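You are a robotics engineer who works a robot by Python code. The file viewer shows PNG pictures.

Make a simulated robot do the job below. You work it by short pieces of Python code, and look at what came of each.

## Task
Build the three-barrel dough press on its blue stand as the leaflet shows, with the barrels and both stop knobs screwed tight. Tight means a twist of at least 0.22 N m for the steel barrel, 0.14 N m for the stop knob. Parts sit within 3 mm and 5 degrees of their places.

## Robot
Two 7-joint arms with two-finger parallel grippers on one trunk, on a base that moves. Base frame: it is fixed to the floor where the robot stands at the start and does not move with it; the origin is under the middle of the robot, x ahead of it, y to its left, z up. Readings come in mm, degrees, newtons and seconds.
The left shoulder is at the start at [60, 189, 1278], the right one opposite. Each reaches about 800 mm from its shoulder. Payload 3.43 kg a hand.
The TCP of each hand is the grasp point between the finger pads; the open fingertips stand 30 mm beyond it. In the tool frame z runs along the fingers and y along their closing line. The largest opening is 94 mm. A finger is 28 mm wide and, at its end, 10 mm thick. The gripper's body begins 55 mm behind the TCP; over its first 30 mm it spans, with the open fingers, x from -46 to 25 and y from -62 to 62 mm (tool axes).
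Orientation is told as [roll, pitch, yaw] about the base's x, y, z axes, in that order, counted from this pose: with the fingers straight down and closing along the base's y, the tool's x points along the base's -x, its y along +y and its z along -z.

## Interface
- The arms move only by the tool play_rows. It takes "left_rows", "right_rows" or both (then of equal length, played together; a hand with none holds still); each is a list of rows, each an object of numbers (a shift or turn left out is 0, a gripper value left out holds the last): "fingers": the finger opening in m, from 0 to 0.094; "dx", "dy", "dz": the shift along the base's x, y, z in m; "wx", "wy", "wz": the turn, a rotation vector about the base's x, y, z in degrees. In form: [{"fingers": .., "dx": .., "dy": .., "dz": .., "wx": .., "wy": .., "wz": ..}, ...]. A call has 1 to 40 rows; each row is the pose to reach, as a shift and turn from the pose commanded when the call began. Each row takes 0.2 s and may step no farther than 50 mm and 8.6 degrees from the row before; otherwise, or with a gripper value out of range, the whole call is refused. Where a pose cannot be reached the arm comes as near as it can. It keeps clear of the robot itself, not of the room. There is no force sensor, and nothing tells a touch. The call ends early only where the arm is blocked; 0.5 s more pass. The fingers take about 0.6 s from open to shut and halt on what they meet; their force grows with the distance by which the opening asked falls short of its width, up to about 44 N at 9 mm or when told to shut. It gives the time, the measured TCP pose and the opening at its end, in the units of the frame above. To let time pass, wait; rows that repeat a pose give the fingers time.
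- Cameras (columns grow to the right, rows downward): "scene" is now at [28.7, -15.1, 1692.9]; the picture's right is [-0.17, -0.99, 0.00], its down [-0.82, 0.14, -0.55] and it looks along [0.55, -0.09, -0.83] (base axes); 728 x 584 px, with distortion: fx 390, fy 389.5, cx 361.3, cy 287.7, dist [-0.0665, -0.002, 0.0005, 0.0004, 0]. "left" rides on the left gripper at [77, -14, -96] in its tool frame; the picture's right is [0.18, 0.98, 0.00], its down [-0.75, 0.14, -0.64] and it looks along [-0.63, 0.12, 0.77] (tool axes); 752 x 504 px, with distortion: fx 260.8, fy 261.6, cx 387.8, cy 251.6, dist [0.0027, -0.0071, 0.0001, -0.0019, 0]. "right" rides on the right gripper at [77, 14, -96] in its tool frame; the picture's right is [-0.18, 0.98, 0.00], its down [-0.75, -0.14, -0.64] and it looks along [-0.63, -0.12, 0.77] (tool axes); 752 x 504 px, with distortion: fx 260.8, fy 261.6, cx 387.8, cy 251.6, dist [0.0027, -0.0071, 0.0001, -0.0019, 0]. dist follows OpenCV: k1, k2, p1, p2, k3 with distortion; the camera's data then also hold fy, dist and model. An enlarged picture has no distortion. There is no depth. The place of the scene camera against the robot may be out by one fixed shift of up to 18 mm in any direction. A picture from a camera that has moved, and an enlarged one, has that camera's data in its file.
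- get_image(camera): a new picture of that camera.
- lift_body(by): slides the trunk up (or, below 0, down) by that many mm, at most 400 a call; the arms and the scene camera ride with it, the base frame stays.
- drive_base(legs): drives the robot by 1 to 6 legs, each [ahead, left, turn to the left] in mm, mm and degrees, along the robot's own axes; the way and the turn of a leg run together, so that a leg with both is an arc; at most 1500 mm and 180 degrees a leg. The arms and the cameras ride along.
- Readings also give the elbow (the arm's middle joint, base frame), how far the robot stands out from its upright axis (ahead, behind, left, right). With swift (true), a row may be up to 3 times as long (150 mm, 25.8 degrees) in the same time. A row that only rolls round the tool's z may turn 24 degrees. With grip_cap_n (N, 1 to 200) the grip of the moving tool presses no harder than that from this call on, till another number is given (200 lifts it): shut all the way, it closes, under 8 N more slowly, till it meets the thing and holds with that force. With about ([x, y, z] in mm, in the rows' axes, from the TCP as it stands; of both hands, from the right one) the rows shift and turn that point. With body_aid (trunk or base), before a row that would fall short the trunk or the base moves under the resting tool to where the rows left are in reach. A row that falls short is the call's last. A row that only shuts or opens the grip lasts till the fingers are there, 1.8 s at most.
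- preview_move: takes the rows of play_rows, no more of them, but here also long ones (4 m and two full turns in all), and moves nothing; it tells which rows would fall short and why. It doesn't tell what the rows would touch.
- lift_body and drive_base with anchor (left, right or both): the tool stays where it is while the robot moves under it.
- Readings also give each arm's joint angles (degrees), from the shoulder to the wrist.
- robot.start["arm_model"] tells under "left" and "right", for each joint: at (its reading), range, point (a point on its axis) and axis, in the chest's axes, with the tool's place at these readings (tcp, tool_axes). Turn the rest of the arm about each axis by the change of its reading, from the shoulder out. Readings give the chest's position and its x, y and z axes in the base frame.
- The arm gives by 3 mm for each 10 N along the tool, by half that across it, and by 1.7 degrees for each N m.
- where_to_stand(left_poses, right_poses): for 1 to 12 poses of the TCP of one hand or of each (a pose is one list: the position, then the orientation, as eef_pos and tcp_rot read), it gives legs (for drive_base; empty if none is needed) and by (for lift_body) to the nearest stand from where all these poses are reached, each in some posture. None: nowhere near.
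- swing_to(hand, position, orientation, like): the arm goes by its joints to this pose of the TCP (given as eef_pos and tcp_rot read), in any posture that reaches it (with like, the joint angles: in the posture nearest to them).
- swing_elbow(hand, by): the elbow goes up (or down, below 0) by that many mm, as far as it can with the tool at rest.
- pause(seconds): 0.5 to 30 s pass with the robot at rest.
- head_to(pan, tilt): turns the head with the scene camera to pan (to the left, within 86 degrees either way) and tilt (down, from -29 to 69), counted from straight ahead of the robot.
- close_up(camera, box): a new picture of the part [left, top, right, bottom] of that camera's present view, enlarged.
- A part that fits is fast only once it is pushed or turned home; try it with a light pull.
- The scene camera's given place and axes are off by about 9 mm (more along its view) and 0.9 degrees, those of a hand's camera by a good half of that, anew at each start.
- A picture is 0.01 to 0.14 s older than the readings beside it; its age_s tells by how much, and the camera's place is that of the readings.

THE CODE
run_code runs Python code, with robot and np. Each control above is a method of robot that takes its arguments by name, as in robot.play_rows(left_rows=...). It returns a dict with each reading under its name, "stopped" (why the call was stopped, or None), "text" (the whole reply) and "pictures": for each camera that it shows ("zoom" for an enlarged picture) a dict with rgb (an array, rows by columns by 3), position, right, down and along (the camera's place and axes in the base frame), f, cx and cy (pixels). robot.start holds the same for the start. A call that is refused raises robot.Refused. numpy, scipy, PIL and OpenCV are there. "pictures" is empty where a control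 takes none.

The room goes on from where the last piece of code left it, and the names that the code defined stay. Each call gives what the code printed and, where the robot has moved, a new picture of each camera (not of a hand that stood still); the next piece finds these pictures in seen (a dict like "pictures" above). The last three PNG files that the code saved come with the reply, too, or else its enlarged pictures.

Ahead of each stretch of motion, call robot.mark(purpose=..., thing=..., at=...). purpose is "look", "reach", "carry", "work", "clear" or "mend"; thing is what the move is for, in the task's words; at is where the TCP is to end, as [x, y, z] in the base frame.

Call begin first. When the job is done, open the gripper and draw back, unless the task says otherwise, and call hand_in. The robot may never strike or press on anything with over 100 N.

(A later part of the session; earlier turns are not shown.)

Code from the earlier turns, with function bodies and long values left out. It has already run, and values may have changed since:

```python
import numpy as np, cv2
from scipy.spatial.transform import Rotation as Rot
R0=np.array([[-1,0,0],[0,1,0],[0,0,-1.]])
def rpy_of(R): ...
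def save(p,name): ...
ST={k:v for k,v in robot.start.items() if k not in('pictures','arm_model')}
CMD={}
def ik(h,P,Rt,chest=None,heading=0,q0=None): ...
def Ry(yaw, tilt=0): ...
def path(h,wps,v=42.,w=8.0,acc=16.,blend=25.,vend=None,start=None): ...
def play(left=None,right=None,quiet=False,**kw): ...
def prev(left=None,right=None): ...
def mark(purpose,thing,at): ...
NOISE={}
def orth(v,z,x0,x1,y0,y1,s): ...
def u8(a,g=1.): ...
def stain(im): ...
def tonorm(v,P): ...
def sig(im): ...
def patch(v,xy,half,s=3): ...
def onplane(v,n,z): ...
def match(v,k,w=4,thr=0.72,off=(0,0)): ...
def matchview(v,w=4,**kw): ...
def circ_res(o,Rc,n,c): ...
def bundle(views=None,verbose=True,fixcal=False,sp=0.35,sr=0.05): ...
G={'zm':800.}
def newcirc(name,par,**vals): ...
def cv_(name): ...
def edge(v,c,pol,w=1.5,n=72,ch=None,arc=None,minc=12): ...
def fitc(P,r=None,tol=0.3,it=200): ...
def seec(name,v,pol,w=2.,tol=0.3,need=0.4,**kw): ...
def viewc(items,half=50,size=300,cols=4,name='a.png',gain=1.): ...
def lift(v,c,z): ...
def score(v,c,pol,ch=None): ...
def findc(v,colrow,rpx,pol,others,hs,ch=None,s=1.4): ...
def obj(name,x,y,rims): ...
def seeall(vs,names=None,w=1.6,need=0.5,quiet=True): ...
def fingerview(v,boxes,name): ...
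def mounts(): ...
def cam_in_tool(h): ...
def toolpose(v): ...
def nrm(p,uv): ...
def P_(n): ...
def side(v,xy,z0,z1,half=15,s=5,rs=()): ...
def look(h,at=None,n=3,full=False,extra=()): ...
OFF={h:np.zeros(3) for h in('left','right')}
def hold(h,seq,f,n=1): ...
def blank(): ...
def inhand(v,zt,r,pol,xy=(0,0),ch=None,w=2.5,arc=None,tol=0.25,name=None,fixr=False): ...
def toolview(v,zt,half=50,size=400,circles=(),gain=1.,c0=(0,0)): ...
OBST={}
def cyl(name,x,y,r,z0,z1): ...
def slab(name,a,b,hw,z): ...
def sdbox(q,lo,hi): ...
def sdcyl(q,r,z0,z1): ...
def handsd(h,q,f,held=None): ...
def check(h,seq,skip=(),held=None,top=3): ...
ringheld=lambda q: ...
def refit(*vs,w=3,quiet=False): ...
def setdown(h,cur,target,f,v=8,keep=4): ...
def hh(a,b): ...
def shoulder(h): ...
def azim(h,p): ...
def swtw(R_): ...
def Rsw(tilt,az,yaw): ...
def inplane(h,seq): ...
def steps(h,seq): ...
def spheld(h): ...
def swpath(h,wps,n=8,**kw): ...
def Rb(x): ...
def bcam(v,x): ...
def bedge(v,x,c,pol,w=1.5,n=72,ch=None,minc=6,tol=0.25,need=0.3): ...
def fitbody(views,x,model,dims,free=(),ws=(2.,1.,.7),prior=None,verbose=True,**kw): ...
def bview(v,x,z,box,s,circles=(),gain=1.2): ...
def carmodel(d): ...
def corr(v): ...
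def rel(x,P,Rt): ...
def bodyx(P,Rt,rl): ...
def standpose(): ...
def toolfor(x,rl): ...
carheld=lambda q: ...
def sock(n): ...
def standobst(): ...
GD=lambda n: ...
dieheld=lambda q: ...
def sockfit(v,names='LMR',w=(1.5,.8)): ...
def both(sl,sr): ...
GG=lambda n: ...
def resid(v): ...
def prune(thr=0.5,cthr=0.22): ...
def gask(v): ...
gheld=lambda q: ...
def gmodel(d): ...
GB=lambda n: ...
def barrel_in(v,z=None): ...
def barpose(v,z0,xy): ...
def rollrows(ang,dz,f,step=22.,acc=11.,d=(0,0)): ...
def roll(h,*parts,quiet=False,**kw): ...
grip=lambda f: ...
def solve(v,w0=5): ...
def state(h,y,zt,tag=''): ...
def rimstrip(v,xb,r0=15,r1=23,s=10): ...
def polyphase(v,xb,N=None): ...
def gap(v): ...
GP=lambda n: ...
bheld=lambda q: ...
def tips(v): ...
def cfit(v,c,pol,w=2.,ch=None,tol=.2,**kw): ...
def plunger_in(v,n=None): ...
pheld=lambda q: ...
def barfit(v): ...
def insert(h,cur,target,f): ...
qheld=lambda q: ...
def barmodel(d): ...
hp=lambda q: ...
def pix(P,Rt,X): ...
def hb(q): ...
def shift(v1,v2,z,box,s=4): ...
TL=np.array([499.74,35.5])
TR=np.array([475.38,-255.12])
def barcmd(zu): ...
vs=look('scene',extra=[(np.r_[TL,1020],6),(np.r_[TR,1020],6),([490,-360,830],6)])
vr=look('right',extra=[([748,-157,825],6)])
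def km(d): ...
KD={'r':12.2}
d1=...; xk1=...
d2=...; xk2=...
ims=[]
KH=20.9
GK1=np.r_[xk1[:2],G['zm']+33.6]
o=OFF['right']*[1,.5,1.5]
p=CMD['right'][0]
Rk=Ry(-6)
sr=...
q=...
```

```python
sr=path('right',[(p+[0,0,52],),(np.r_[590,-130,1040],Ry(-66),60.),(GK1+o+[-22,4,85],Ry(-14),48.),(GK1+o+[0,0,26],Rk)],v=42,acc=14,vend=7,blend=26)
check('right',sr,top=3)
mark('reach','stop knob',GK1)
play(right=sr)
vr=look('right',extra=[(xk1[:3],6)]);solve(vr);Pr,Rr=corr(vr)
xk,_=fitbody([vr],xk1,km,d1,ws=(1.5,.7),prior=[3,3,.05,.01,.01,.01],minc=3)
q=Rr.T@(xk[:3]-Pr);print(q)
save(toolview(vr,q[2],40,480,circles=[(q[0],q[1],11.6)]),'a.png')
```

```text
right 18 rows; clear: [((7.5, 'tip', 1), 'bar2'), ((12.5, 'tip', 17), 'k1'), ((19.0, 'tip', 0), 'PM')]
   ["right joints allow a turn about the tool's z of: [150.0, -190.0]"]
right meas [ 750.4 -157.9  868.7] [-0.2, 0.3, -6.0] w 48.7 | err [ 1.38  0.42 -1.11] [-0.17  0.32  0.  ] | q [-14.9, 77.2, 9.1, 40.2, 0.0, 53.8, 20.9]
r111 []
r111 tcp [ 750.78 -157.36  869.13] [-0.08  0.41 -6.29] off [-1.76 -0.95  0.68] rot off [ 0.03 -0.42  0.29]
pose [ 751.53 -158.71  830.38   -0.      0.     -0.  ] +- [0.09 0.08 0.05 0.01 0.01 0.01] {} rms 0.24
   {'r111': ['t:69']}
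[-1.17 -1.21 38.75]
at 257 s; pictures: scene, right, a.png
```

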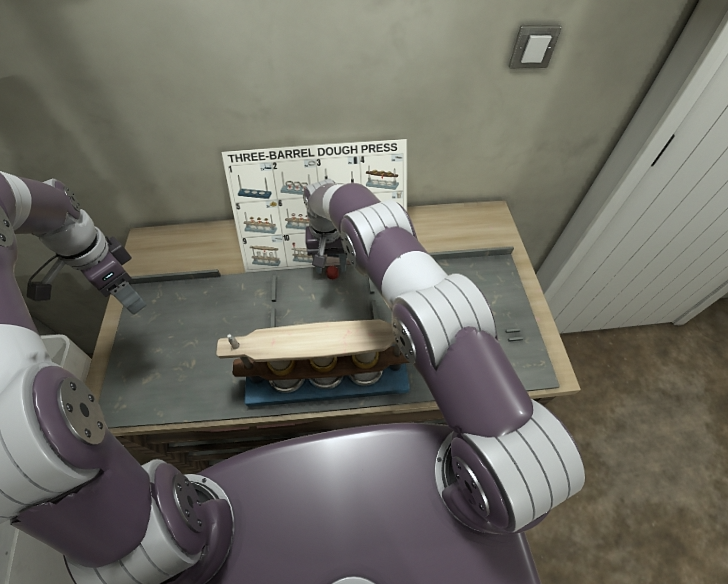

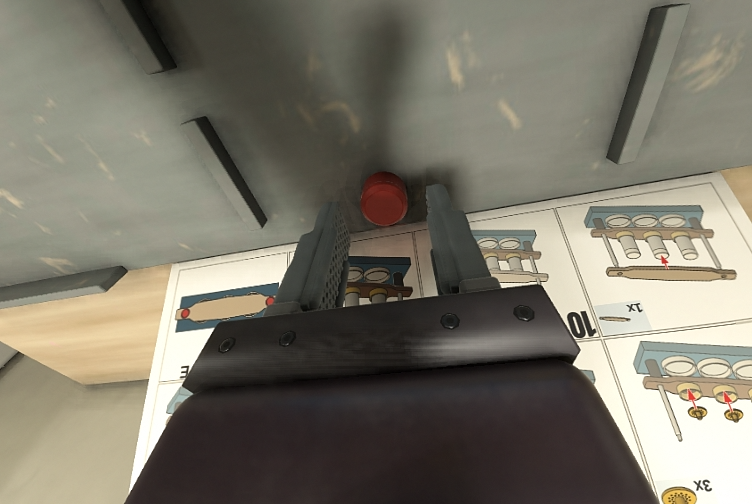

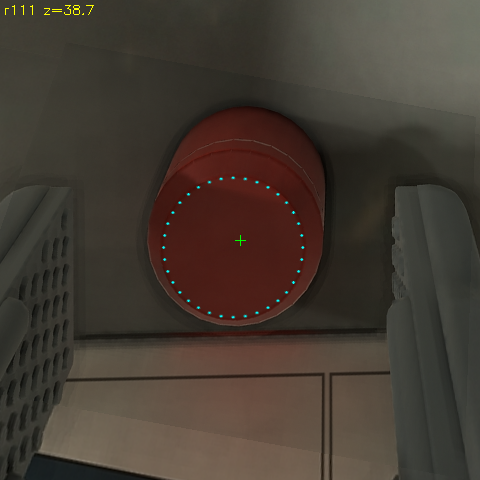

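```python
def km2(d): return {'t':((0,0,0,d['r']),-1,[1,0,0]),'c':((0,0,-d['hc'],d['R']),-1,[1,0,0]),'b':((0,0,-d['hb'],d['R']),1,[-1,1,1])}
KD={'r':11.61,'R':14.85,'hc':3.,'hb':20.9}
print(matchview(vr,w=2.5)[0], NOISE.get(vr))
for pz in(.05,3):
    xk,_=fitbody([vr],xk1+[.7,-.6,0,0,0,0],km,d1,ws=(1.5,.7),prior=[3,3,pz,.01,.01,.01],minc=2);print(Rr.T@(xk[:3]-Pr))
im=bview(vr,xk,0,(-32,22,-27,27),12,circles=[(0,0,0,11.61),(0,0,-3,14.85),(0,0,-8,14.85),(0,0,-20.9,14.85)],gain=2.4)
save(im,'a.png')
```

```text
1 [-0.24  0.54 -1.13  0.04 -0.   -0.09]
pose [ 751.53 -158.72  830.38   -0.      0.     -0.  ] +- [0.08 0.08 0.05 0.01 0.01 0.01] {} rms 0.21
   {'r111': ['t:71']}
[-1.17 -1.22 38.75]
pose [ 751.36 -158.66  830.69   -0.      0.     -0.  ] +- [0.38 0.15 0.65 0.01 0.01 0.01] {} rms 0.2
   {'r111': ['t:71']}
[-0.99 -1.17 38.44]
at 257 s; pictures: a.png
```

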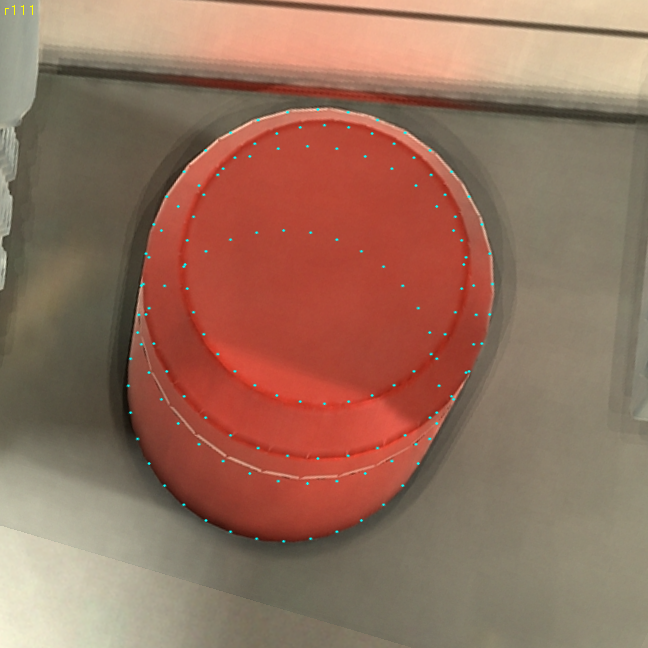

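```python
d=Rr@np.array([-1.0,-1.15,38.4])-Ry(-6)@[0,.15,12.7];print(d)
sr=hold('right',path('right',[(CMD['right'][0]+d,Rot.from_rotvec([.1,-.3,0],degrees=True).as_matrix()@Rk,42.)],v=12,acc=8,vend=4),25.)
mark('reach','stop knob',GK1)
play(right=sr)
def knob_in(v,z0=12.7,xy=(0,.15),pz=.5,show_=True):
    """the held knob's top in the tool frame"""
    P,Rt=toolpose(v);x0=np.r_[P+Rt@[*xy,z0],0,0,0]
    x0[3:]=Rot.from_matrix(Rt@R0.T).as_euler('ZXY',degrees=True)
    x,_=fitbody([v],x0,km,d1,ws=(1.5,.7),prior=[3,3,pz,.01,.01,.01],minc=2)
    q=Rt.T@(x[:3]-P);print('knob in tool',q)
    return q,bview(v,x,0,(-32,22,-27,27),10,circles=[(0,0,0,11.61),(0,0,-3,14.85),(0,0,-7.5,14.85),(0,0,-20.9,14.85)],gain=1.8)
vr=look('right',extra=[(xk1[:3],6)]);solve(vr);Pr,Rr=toolpose(vr);print(Pr)
q,im=knob_in(vr,pz=2);save(im,'a.png')
```

```text
[  0.57  -1.42 -25.7 ]
   ["right joints allow a turn about the tool's z of: [150.0, -190.0]"]
right meas [ 750.2 -158.3  842.3] [-0.2, 0.0, -6.1] w 29.1 | err [ 0.61  1.44 -1.81] [-0.3   0.32 -0.1 ] | q [-14.8, 81.8, 8.3, 37.2, -0.3, 52.5, 20.9]
r112 []
[ 750.82 -157.63  843.8 ]
pose [ 748.75 -156.75  835.29   -6.28   -0.11   -0.24] +- [0.44 0.21 0.68 0.01 0.01 0.01] {} rms 0.43
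   {'r112': ['t:39']}
knob in tool [2.19 0.66 8.5 ]
at 258 s; pictures: scene, right, a.png
```

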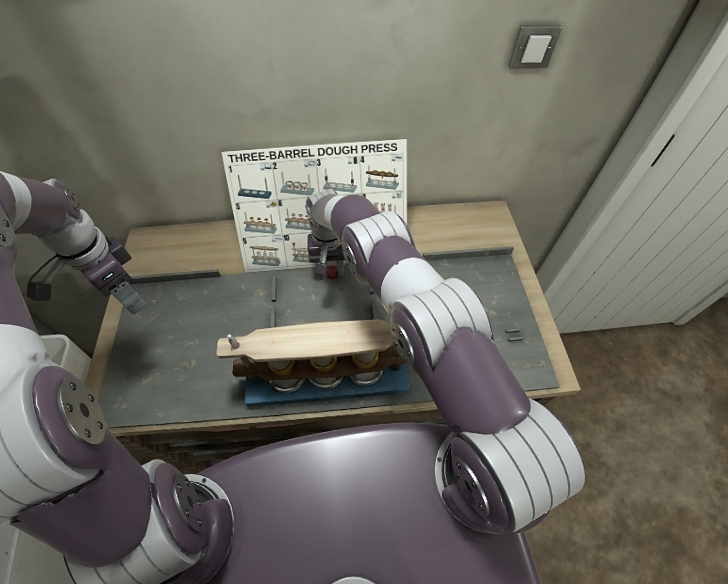

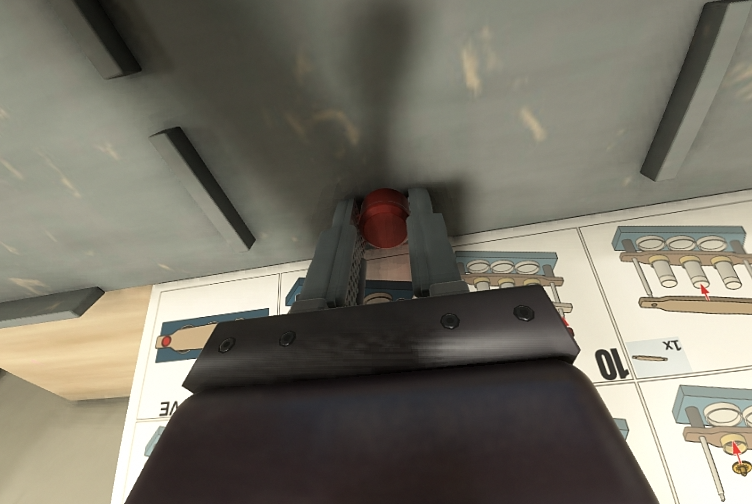

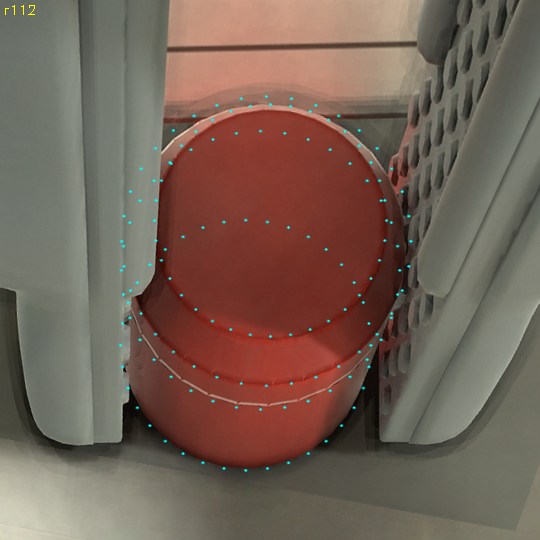

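```python
OBST.pop('k1',None)
KQ=np.array([0.,.15,12.5]);TL=np.array([499.8,35.6]);TR=np.array([475.42,-255.03]);ZT=1036.4
o=np.array([-1.1,-1.3,.7]);p=CMD['right'][0]
HV=np.r_[TL,ZT+5+KQ[2]+KH]
sr=path('right',[(p+[-4,0,35],),(np.r_[655,-125,960],Ry(60)),(np.r_[560,-50,1070],Ry(140)),(HV+o+[0,0,11],Ry(211)),(HV+o,)],v=42,w=8.3,acc=16,vend=10,blend=25)
hk=lambda q:sdcyl(q,15,KQ[2],KQ[2]+KH)
check('right',sr,held=hk,top=5);print(steps('right',sr));hh([CMD['left']],sr)
q=None
for p_,R_,f in sr: q,e,e2=ik('right',p_,R_,q0=q);print(round(q[5],1),end=' ')
print(q)
r=prev(right=sr)
print([np.round(s[0]-o,1) for s in sr[-6:]])
hh([CMD['left']],[(HV,Ry(y),40.) for y in range(0,360,10)]);blank()
```

```text
right 31 rows; clear: [((4.9, 'held', 30), 'postL'), ((13.5, 'held', 0), 'leaflet'), ((35.3, 'tip', 18), 'bar2'), ((57.4, 'held', 21), 'PL'), ((57.6, 'held', 22), 'BL')]
(np.float64(20.3), np.float64(8.2))
hands gap 61.9
51.5 50.8 49.1 47.3 45.7 44.4 43.4 42.5 41.8 41.3 41.3 41.5 41.9 42.4 43.0 43.8 44.7 45.6 46.7 47.8 48.2 48.6 48.9 49.3 49.8 50.3 50.8 51.3 51.4 51.1 50.2 [ -49.61   25.03   21.02   83.63   -0.02   50.23 -161.51]
31 rows: right hand would fall short: row 25, 26, 27, 28, 29, 30, 31 (row 25: joint 7 at its end (1 is at the shoulder); short by 4.0 mm and 49.0 degrees; another posture of the arm reaches the last pose; with body_aid the robot looks for a place from which the rows are in reach)
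[array([ 518.8,    9.4, 1080.7]), array([ 511.8,   19.1, 1082.6]), array([ 505.9,   27.3, 1084.2]), array([ 501.8,   32.8, 1083.6]), array([ 499.8,   35.6, 1080.6]), array([ 499.8,   35.6, 1074.8])]
hands gap 34.1
at 258 s; pictures: scene, z.png
```

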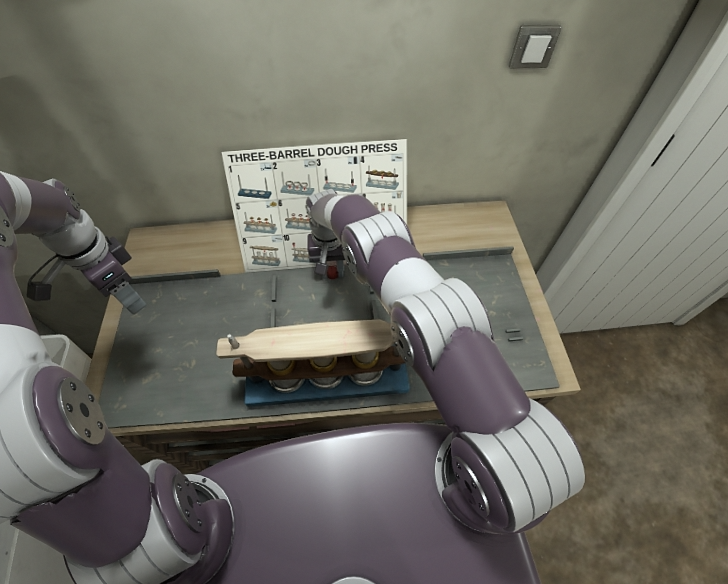

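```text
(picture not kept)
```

```python
def torows(h,seq):
    p0,R0_,_=CMD[h];rows=[];last=np.zeros(3)
    for p,R_,f in seq:
        d=(p-p0)/1000;rv=Rot.from_matrix(R_@R0_.T).as_rotvec(degrees=True);n=np.linalg.norm(rv)
        if n>1e-6:
            alt=rv*(n-360)/n
            if np.linalg.norm(alt-last)<np.linalg.norm(rv-last): rv=alt
        last=rv
        rows.append(dict(dx=float(d[0]),dy=float(d[1]),dz=float(d[2]),wx=float(rv[0]),wy=float(rv[1]),wz=float(rv[2]),fingers=float(np.clip(f,0,94))/1000))
    return rows
print(play.__globals__ is globals(),[round(x['wz']) for x in torows('right',sr)])
r=prev(right=sr);blank()
```

```text
True [0, 1, 7, 15, 24, 32, 40, 48, 56, 64, 73, 81, 89, 97, 105, 113, 122, 130, 138, 146, 154, 162, 170, 179, 187, 195, 203, 210, 215, 217, 217]
31 rows: every row is in reach
at 258 s; pictures: scene, z.png
```

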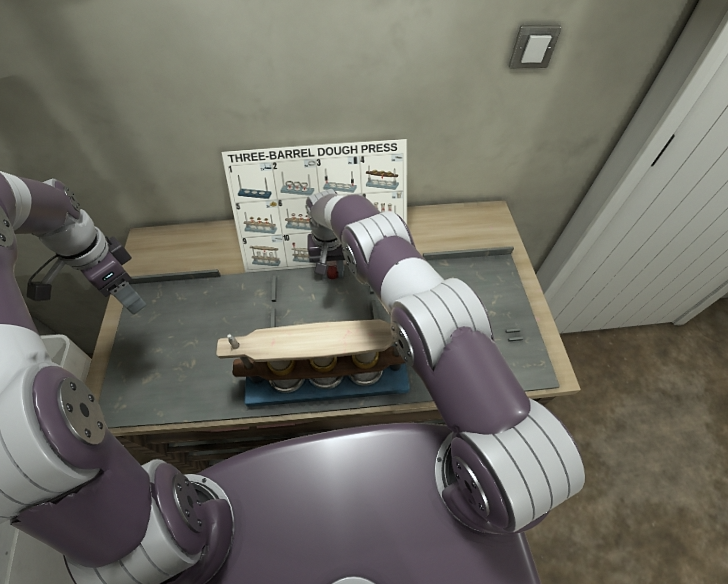

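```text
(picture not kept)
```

```python
mark('carry','stop knob',HV)
play(right=sr)
vl=look('left',extra=[(np.r_[TL,1040],6)]);vr=look('right',extra=[(np.r_[TL,1040],6),(np.r_[TL,1000],5)]);vs=look('scene',extra=[(np.r_[TL,1040],6)])
for v in(vl,vr,vs): solve(v)
print(matchview(vr,w=2.5)[0])
Pr,Rr=corr(vr)
q,im=knob_in(vr,12.5,pz=.05)
save(im,'a.png')
save(np.hstack([side(v,TL,990,1080,30,7,rs=(4,14.85)) for v in(vl,vs,vr)]),'b.png')
```

```text
["right joints allow a turn about the tool's z of: [330.0, -10.0]"]
right meas [ 500.2   35.9 1074.5] [0.0, 0.4, -149.1] w 29.1 | err [ 1.5  1.6 -1. ] [ 0.21 -0.34 -0.1 ] | q [-49.6, 24.8, 21.9, 82.8, -0.1, 50.2, -161.3]
l113 []
r114 []
s115 []
drop s115 2;drop s115 8;drop s115 13;21
r114 tcp [ 499.28   35.59 1074.7 ] [  -0.      0.27 -149.19] off [-0.58 -1.29  0.8 ] rot off [-0.14  0.23  0.19]
pose [ 499.17   35.56 1062.2  -149.19   -0.      0.27] +- [0.1  0.08 0.05 0.01 0.01 0.01] {} rms 0.28
   {'r114': ['t:48']}
knob in tool [-0.17 -0.04 12.5 ]
at 265 s; pictures: scene, right, a.png, b.png
```

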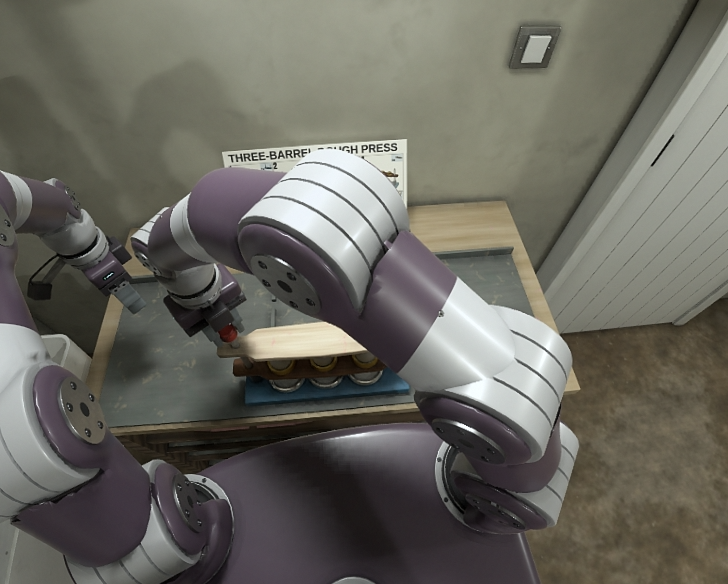

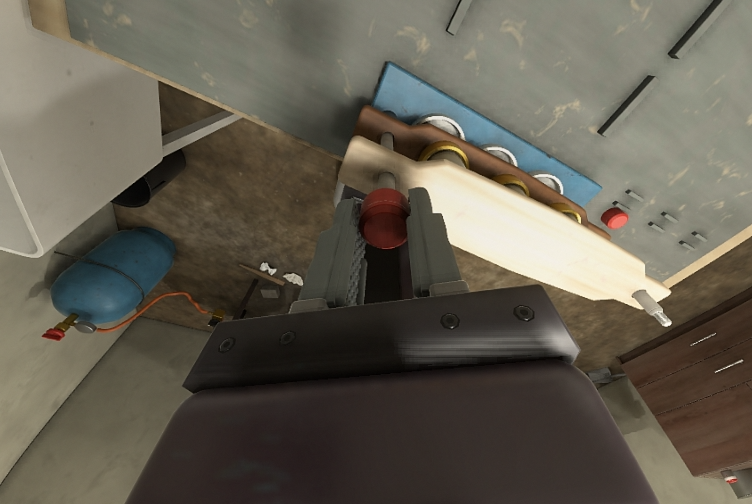

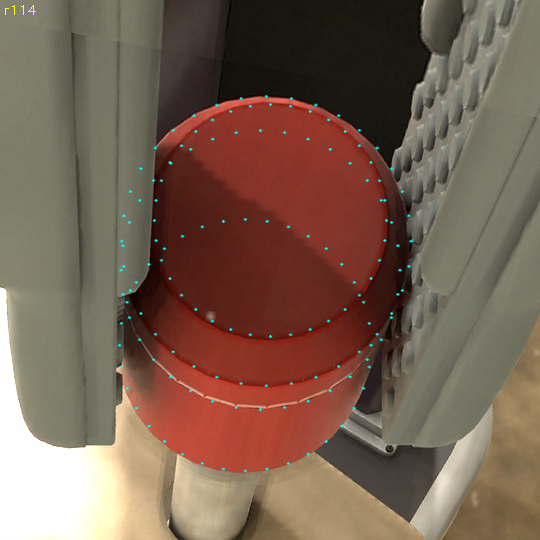

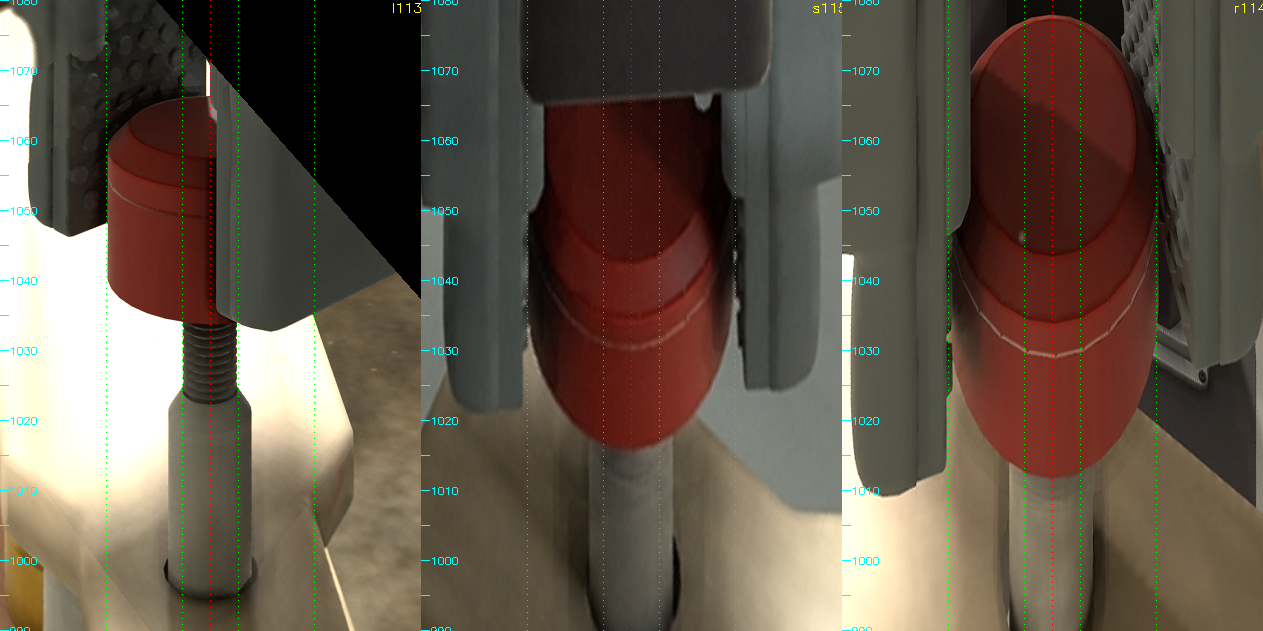

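```python
def km3(d): return {'t':((0,0,0,11.61),-1,None),'b':((0,0,-20.9,14.85),1,[0,.5,.5])}
def kfit(views,x,prior=(2,2,2,.2,.2,.2)):
    return fitbody(views,x,km3,{},ws=(1.5,.7),prior=list(prior),minc=2,need=.16)[0]
xk=kfit([vl,vr,vs],np.r_[499.3,35.6,1062.2,0,0,0])
cur=xk[:3]-[0,0,KH];print(cur)
sr=setdown('right',cur,np.r_[TL,1033.4],None,v=4)
mark('carry','stop knob',sr[-1][0]);z0=ST['right_eef_pos'][2]
play(right=sr)
def klook(T=None,zc=1040,scene=False):
    global vl,vr,Pr,Rr,vs
    T=TL if T is None else T
    vr=look('right',extra=[(np.r_[T,zc],6),(np.r_[T,1000],5)]);solve(vr);out=[vr]
    if T is TL: vl=look('left',extra=[(np.r_[T,zc],6)]);solve(vl);out.append(vl)
    if scene: vs=look('scene',extra=[(np.r_[T,zc],6)]);solve(vs);out.append(vs)
    Pr,Rr=toolpose(vr);print('tcp',Pr,rpy_of(Rr),'cmd-tcp',CMD['right'][0]-Pr)
    return out
vv=klook();xk=kfit(vv,np.r_[Pr[:2],Pr[2]-12.5,0,0,0]);print('bottom',xk[2]-KH,'in tool',Rr.T@(xk[:3]-Pr))
save(np.hstack([side(v,TL,990,1080,30,7,rs=(4,14.85)) for v in vv]),'b.png')
```

```text
pose [ 499.39   35.65 1062.21   -0.     -0.29   -0.64] +- [0.07 0.07 0.07 0.2  0.25 0.28] {} rms 0.5
   {'l113': ['t:31', 'b:21'], 'r114': ['t:61', 'b:39'], 's115': ['t:27', 'b:39']}
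[ 499.39   35.65 1041.31]
   ["right joints allow a turn about the tool's z of: [330.0, -10.0]"]
right meas [ 501.4   36.  1066.5] [-0.1, 0.1, -149.1] w 29.1 | err [ 2.29  1.75 -1.09] [ 0.14 -0.03 -0.1 ] | q [-49.6, 25.5, 22.3, 82.7, -0.1, 49.3, -161.4]
r116 []
drop s115 7;l117 []
tcp [ 499.68   35.35 1067.78] [   0.05    0.08 -149.21] cmd-tcp [-0.57 -1.1  -0.19]
pose [ 499.61   35.23 1055.23   -0.     -0.35   -0.77] +- [0.08 0.1  0.08 0.2  0.3  0.28] {} rms 0.5
   {'r116': ['t:59', 'b:41'], 'l117': ['t:35', 'b:20']}
bottom 1034.331616280384 in tool [-0.14  0.05 12.55]
at 266 s; pictures: scene, right, b.png
```

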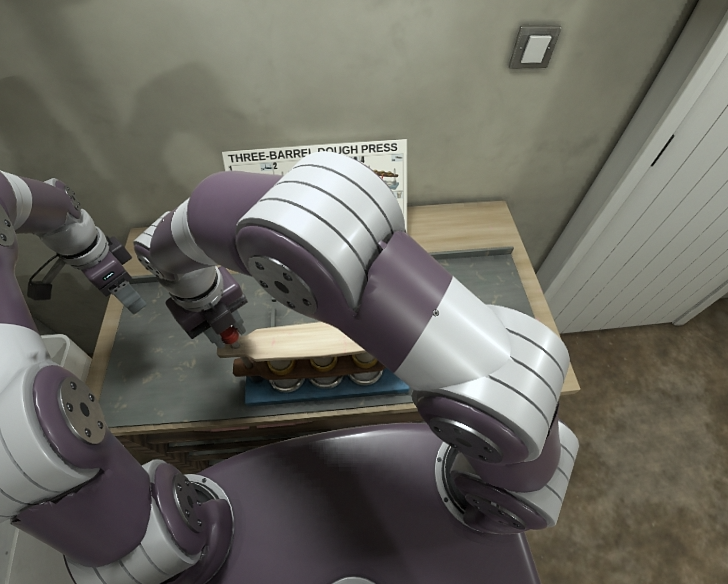

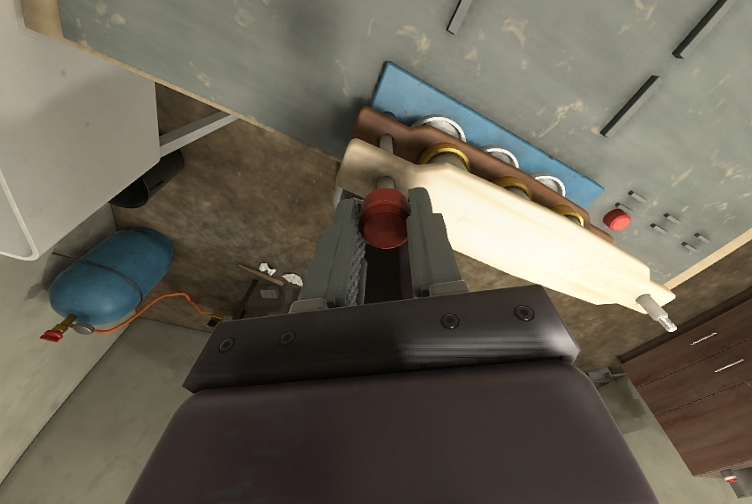

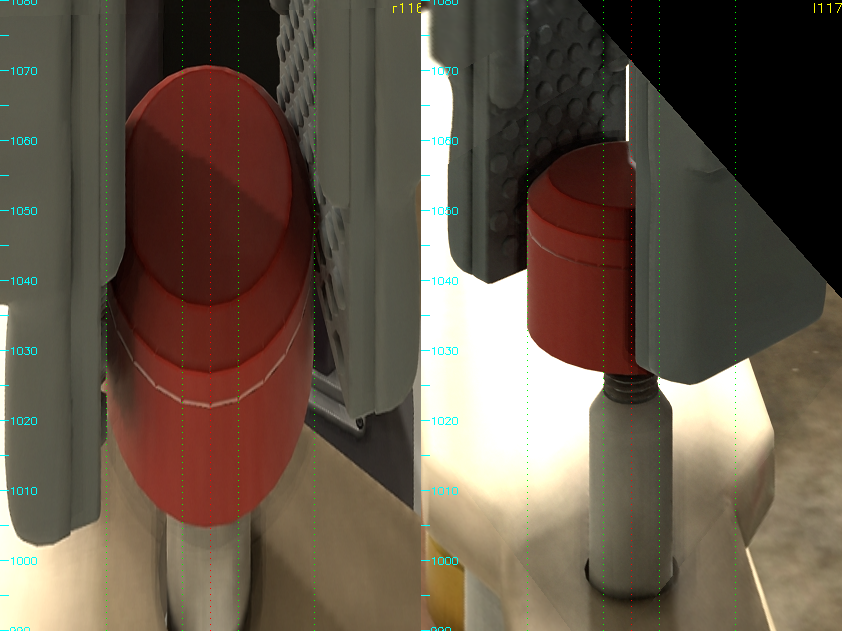

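```python
mark('work','stop knob',CMD['right'][0]-[0,0,1.5])
play(right=path('right',[(CMD['right'][0]-[0,0,1.5],)],v=2,acc=4))
vv=klook();xk=kfit(vv,np.r_[Pr[:2],Pr[2]-12.5,0,0,0]);print('bottom',xk[2]-KH,'in tool',Rr.T@(xk[:3]-Pr))
save(np.hstack([side(v,TL,990,1080,30,7,rs=(4,14.85)) for v in vv]),'b.png')
```

```text
["right joints allow a turn about the tool's z of: [330.0, -10.0]"]
right meas [ 499.7   34.9 1066.5] [-0.1, 0.1, -149.1] w 29.1 | err [0.59 0.65 0.41] [ 0.14 -0.03 -0.1 ] | q [-49.6, 25.5, 22.5, 82.8, -0.1, 49.1, -161.4]
r118 []
l119 []
tcp [ 500.08   34.88 1066.03] [  -0.04    0.04 -149.22] cmd-tcp [-0.97 -0.63  0.06]
pose [ 499.85   34.72 1053.33   -0.     -0.05   -0.76] +- [0.08 0.08 0.08 0.2  0.19 0.31] {} rms 0.57
   {'r118': ['t:58', 'b:37'], 'l119': ['t:33', 'b:18']}
bottom 1032.4272044864495 in tool [-0.28  0.03 12.7 ]
at 267 s; pictures: scene, b.png
```

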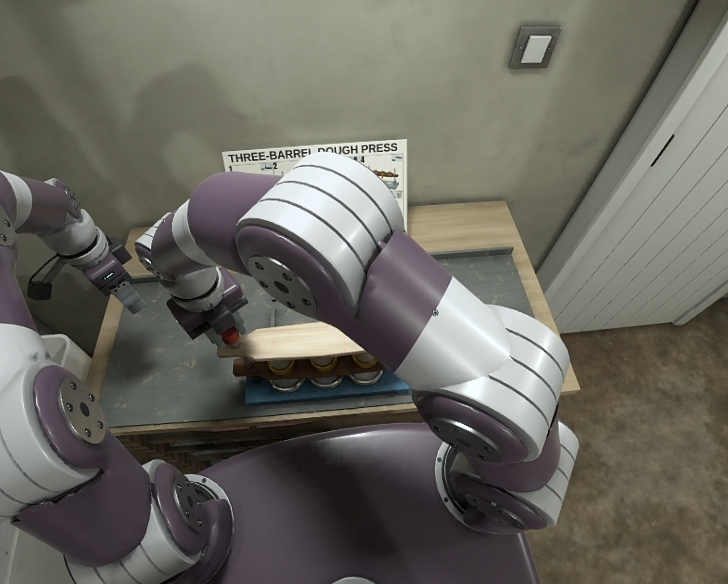

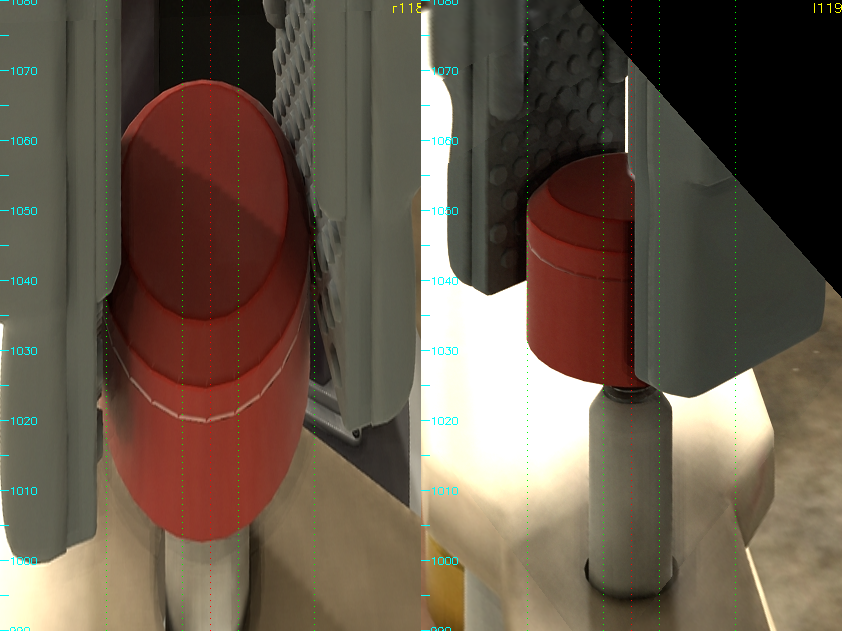

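```python
tg=CMD['right'][0]+[0,.6,-4]
mark('work','stop knob',tg)
play(right=path('right',[(tg,)],v=2,acc=4))
vv=klook(zc=1035);xk=kfit(vv,np.r_[Pr[:2],Pr[2]-12.5,0,0,0]);print('bottom',xk[2]-KH,'in tool',Rr.T@(xk[:3]-Pr))
save(np.hstack([side(v,TL,990,1080,30,7,rs=(4,14.85)) for v in vv]),'b.png')
```

```text
["right joints allow a turn about the tool's z of: [330.0, -10.0]"]
right meas [ 500.4   35.5 1062.8] [-0.1, 0.1, -149.1] w 29.1 | err [1.29 0.65 0.71] [ 0.14 -0.03 -0.1 ] | q [-49.6, 25.8, 22.5, 82.6, -0.1, 48.8, -161.4]
r120 []
l121 []
drop l0 28;tcp [ 499.78   35.51 1063.38] [   0.01    0.13 -149.2 ] cmd-tcp [-0.67 -0.66 -1.29]
pose [ 499.81   35.43 1050.69   -0.     -0.25   -0.4 ] +- [0.08 0.09 0.08 0.2  0.27 0.26] {} rms 0.41
   {'r120': ['t:64', 'b:37'], 'l121': ['t:34', 'b:21']}
bottom 1029.7949683026989 in tool [-0.04  0.08 12.69]
at 268 s; pictures: scene, b.png
```

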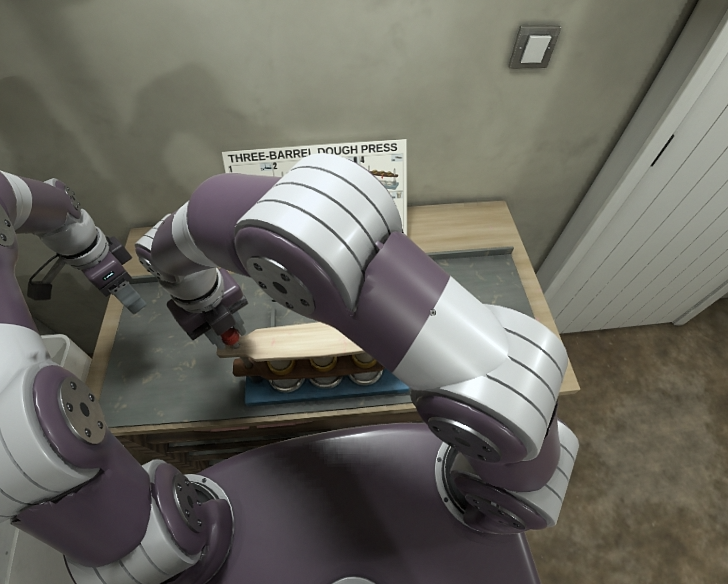

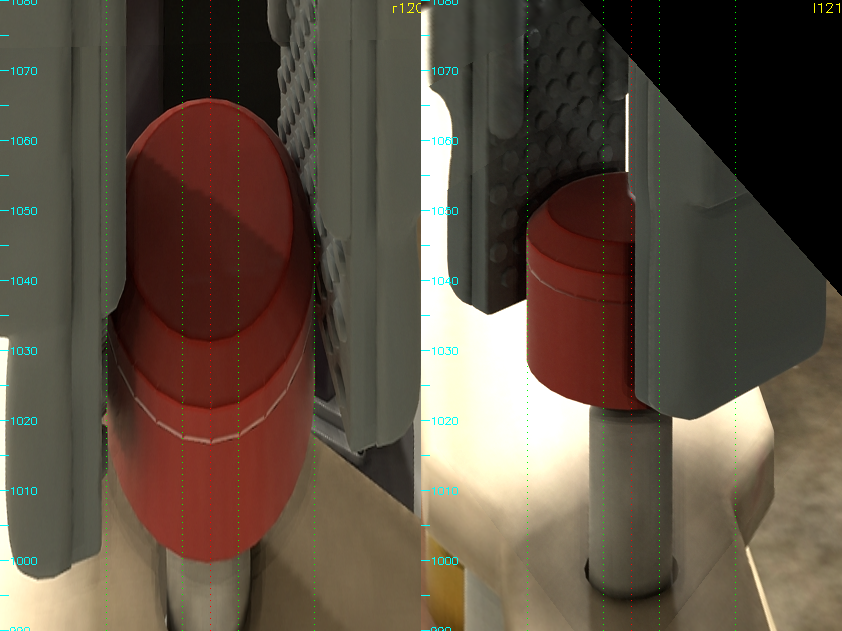

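```python
mark('work','stop knob',CMD['right'][0]-[0,0,1.1])
roll('right',rollrows(328,-1.25*328/360,25.))
vv=klook(zc=1035);xk=kfit(vv,np.r_[Pr[:2],Pr[2]-12.5,0,0,0]);print('bottom',xk[2]-KH,'in tool',Rr.T@(xk[:3]-Pr))
save(np.hstack([side(v,TL,990,1080,30,7,rs=(4,14.85)) for v in vv]),'b.png')
```

```text
["right joints allow a turn about the tool's z of: [0.0, -330.0]"]
right meas [ 501.4   35.8 1063.5] [0.0, -0.1, -116.8] w 29.1 | err [2.29 0.95 2.55] [-0.09  0.05  0.2 ] | q [-49.6, 25.9, 23.0, 82.1, 0.0, 49.0, 166.2]
r122 []
l123 []
tcp [ 499.88   35.54 1062.59] [  -0.06   -0.05 -116.4 ] cmd-tcp [-0.77 -0.69 -1.64]
pose [ 499.76   35.2  1049.36    0.      0.04   -0.3 ] +- [0.09 0.1  0.09 0.2  0.19 0.34] {} rms 0.47
   {'r122': ['t:57', 'b:36'], 'l123': ['t:64', 'b:28']}
bottom 1028.458052798874 in tool [-0.35  0.05 13.23]
at 271 s; pictures: scene, right, b.png
```

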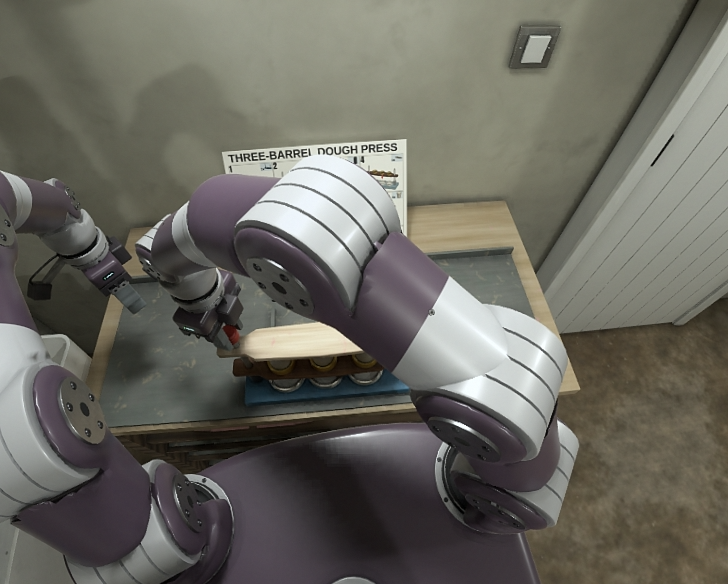

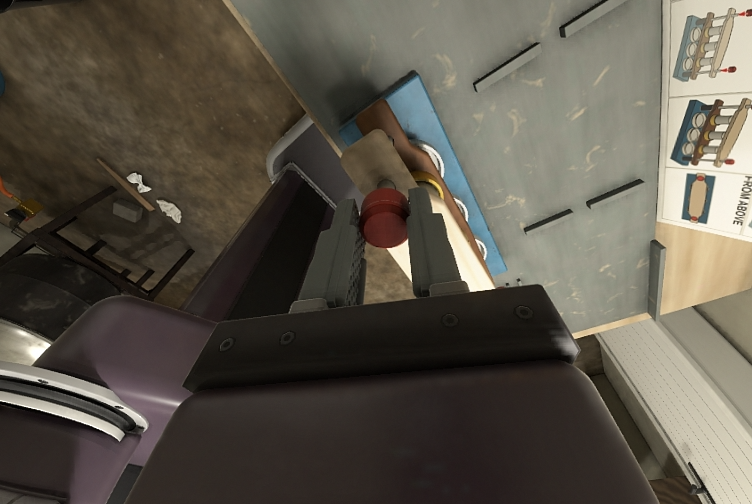

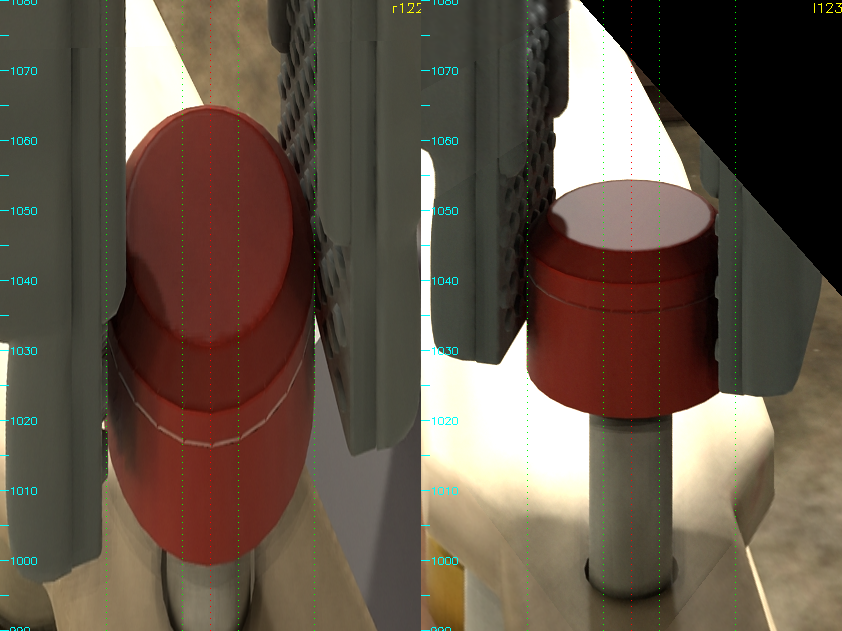

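```python
def stroke(a=330,b=330,f=25.,op=42.,up=0.,**kw):
    mark('work','stop knob',CMD['right'][0]+[0,0,up-1.25*b/360])
    roll('right',grip(op),rollrows(-a,up,op,step=23.5,acc=14),grip(f),rollrows(b,-1.25*b/360,f),**kw)
def kreport(T=None,scene=False):
    global xk
    T=TL if T is None else T
    vv=klook(T,zc=1035,scene=scene);xk=kfit(vv,np.r_[T,Pr[2]-11.5,0,0,0]);print('bottom',round(xk[2]-KH,2),'in tool',Rr.T@(xk[:3]-Pr),'yaw lag',round((rpy_of(Rr)[2]-rpy_of(CMD['right'][1])[2]+180)%360-180,2))
    save(np.hstack([side(v,T,990,1080,30,7,rs=(4,14.85)) for v in vv]),'b.png')
stroke();kreport()
```

```text
["right joints allow a turn about the tool's z of: [0.0, -330.0]"]
right meas [ 501.2   36.4 1058.9] [0.1, 0.2, -117.2] w 29.1 | err [ 2.09  1.55 -0.91] [ 0.13 -0.18 -0.2 ] | q [-49.6, 25.5, 23.9, 82.1, -0.2, 48.2, 166.8]
r124 []
l125 []
tcp [ 499.91   35.69 1058.4 ] [   0.19    0.13 -116.42] cmd-tcp [-0.8  -0.84  1.41]
pose [ 500.24   35.82 1048.49   -0.      0.05   -0.03] +- [0.08 0.1  0.09 0.2  0.19 0.19] {} rms 0.42
   {'r124': ['t:53', 'b:36'], 'l125': ['t:57', 'b:28']}
bottom 1027.59 in tool [0.23 0.2  9.91] yaw lag 0.58
at 280 s; pictures: scene, right, b.png
```

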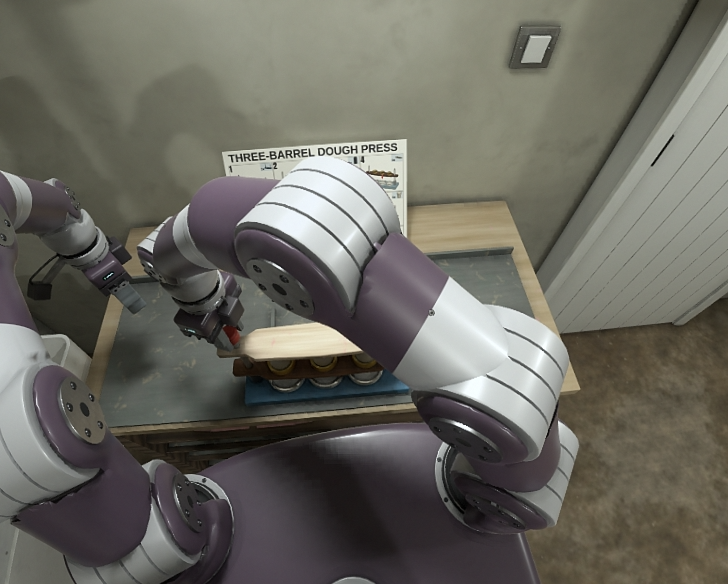

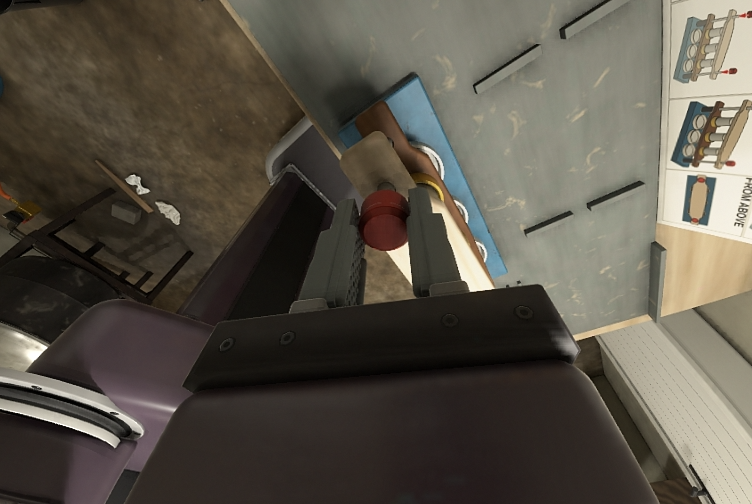

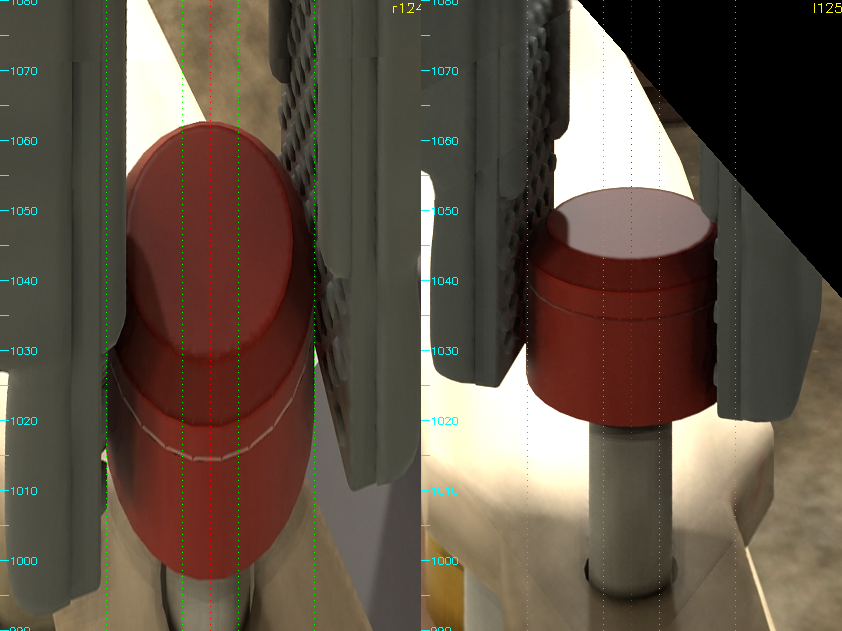

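```python
def kz(v):
    x,_=fitbody([v],np.r_[TL,xk[2],0,0,0],km3,{},ws=(1.5,.7),prior=[.5,.02,2,.01,.01,.01],minc=2,need=.16,verbose=False);return round(x[2]-KH,2)
print([kz(v) for v in('l123','l125')])
stroke(up=1.);kreport();print('left cam',kz(vl))
```

```text
[np.float64(1028.62), np.float64(1027.52)]
   ["right joints allow a turn about the tool's z of: [0.0, -330.0]"]
right meas [ 501.4   36.6 1059.3] [-0.1, -0.1, -117.2] w 29.1 | err [ 2.29  1.75 -0.36] [-0.04  0.13 -0.2 ] | q [-49.5, 25.7, 24.0, 81.5, 0.2, 48.8, 166.5]
r126 []
l127 []
tcp [ 500.     35.9  1059.26] [  -0.12   -0.09 -116.5 ] cmd-tcp [-0.89 -1.05  0.41]
pose [ 499.99   35.59 1047.31   -0.      0.07   -0.04] +- [0.07 0.1  0.08 0.2  0.2  0.19] {} rms 0.34
   {'r126': ['t:58', 'b:35'], 'l127': ['t:63', 'b:30']}
bottom 1026.41 in tool [-0.27  0.16 11.95] yaw lag 0.5
left cam 1026.4
at 288 s; pictures: scene, b.png
```

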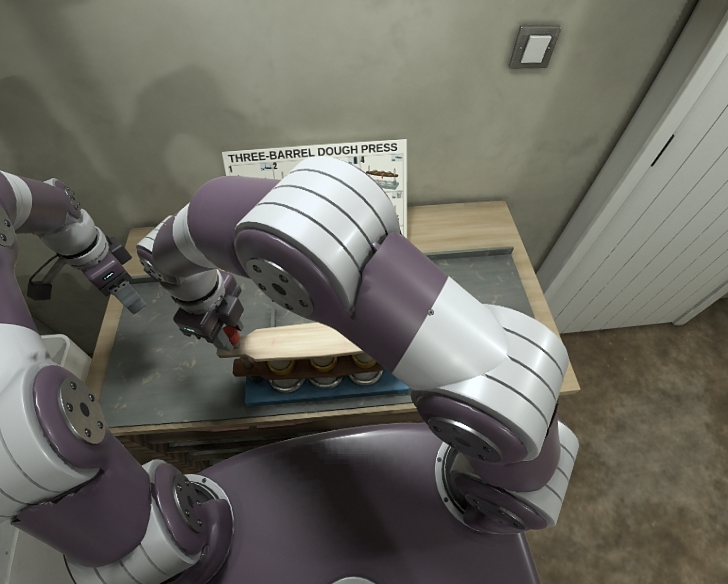

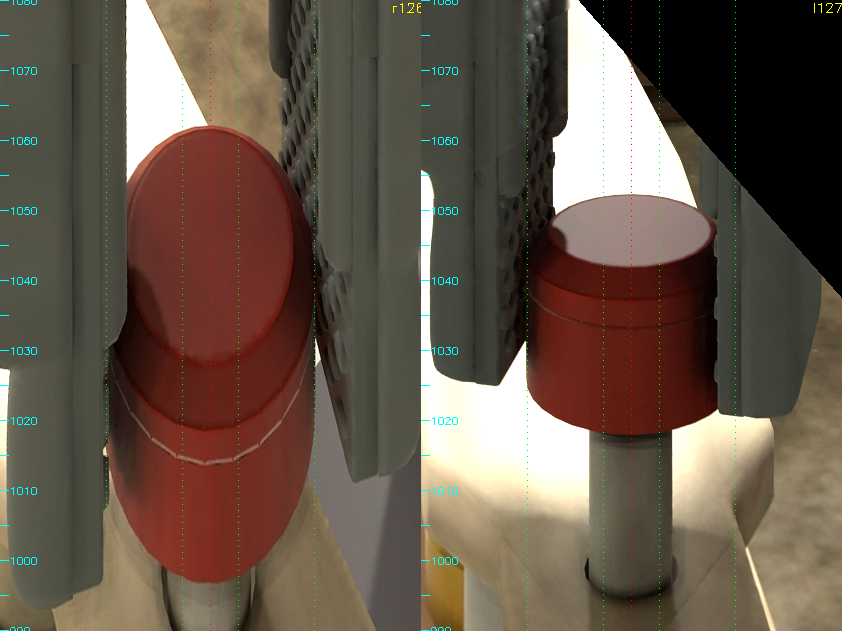

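```python
stroke();kreport();print('left cam',kz(vl))
```

```text
["right joints allow a turn about the tool's z of: [0.0, -330.0]"]
right meas [ 501.3   36.4 1058.4] [-0.1, 0.1, -117.3] w 29.2 | err [ 2.19  1.55 -0.12] [ 0.13  0.04 -0.3 ] | q [-49.5, 25.5, 24.4, 81.5, 0.1, 48.5, 166.6]
r128 []
l129 []
tcp [ 499.89   35.65 1058.6 ] [  -0.1     0.06 -116.94] cmd-tcp [-0.78 -0.8  -0.08]
pose [ 500.08   35.82 1046.5    -0.     -0.64    0.11] +- [0.08 0.1  0.09 0.2  0.26 0.25] {} rms 0.45
   {'r128': ['t:60', 'b:35'], 'l129': ['t:55', 'b:30']}
bottom 1025.6 in tool [ 0.22  0.11 12.09] yaw lag 0.06
left cam 1025.25
at 296 s; pictures: scene, b.png
```

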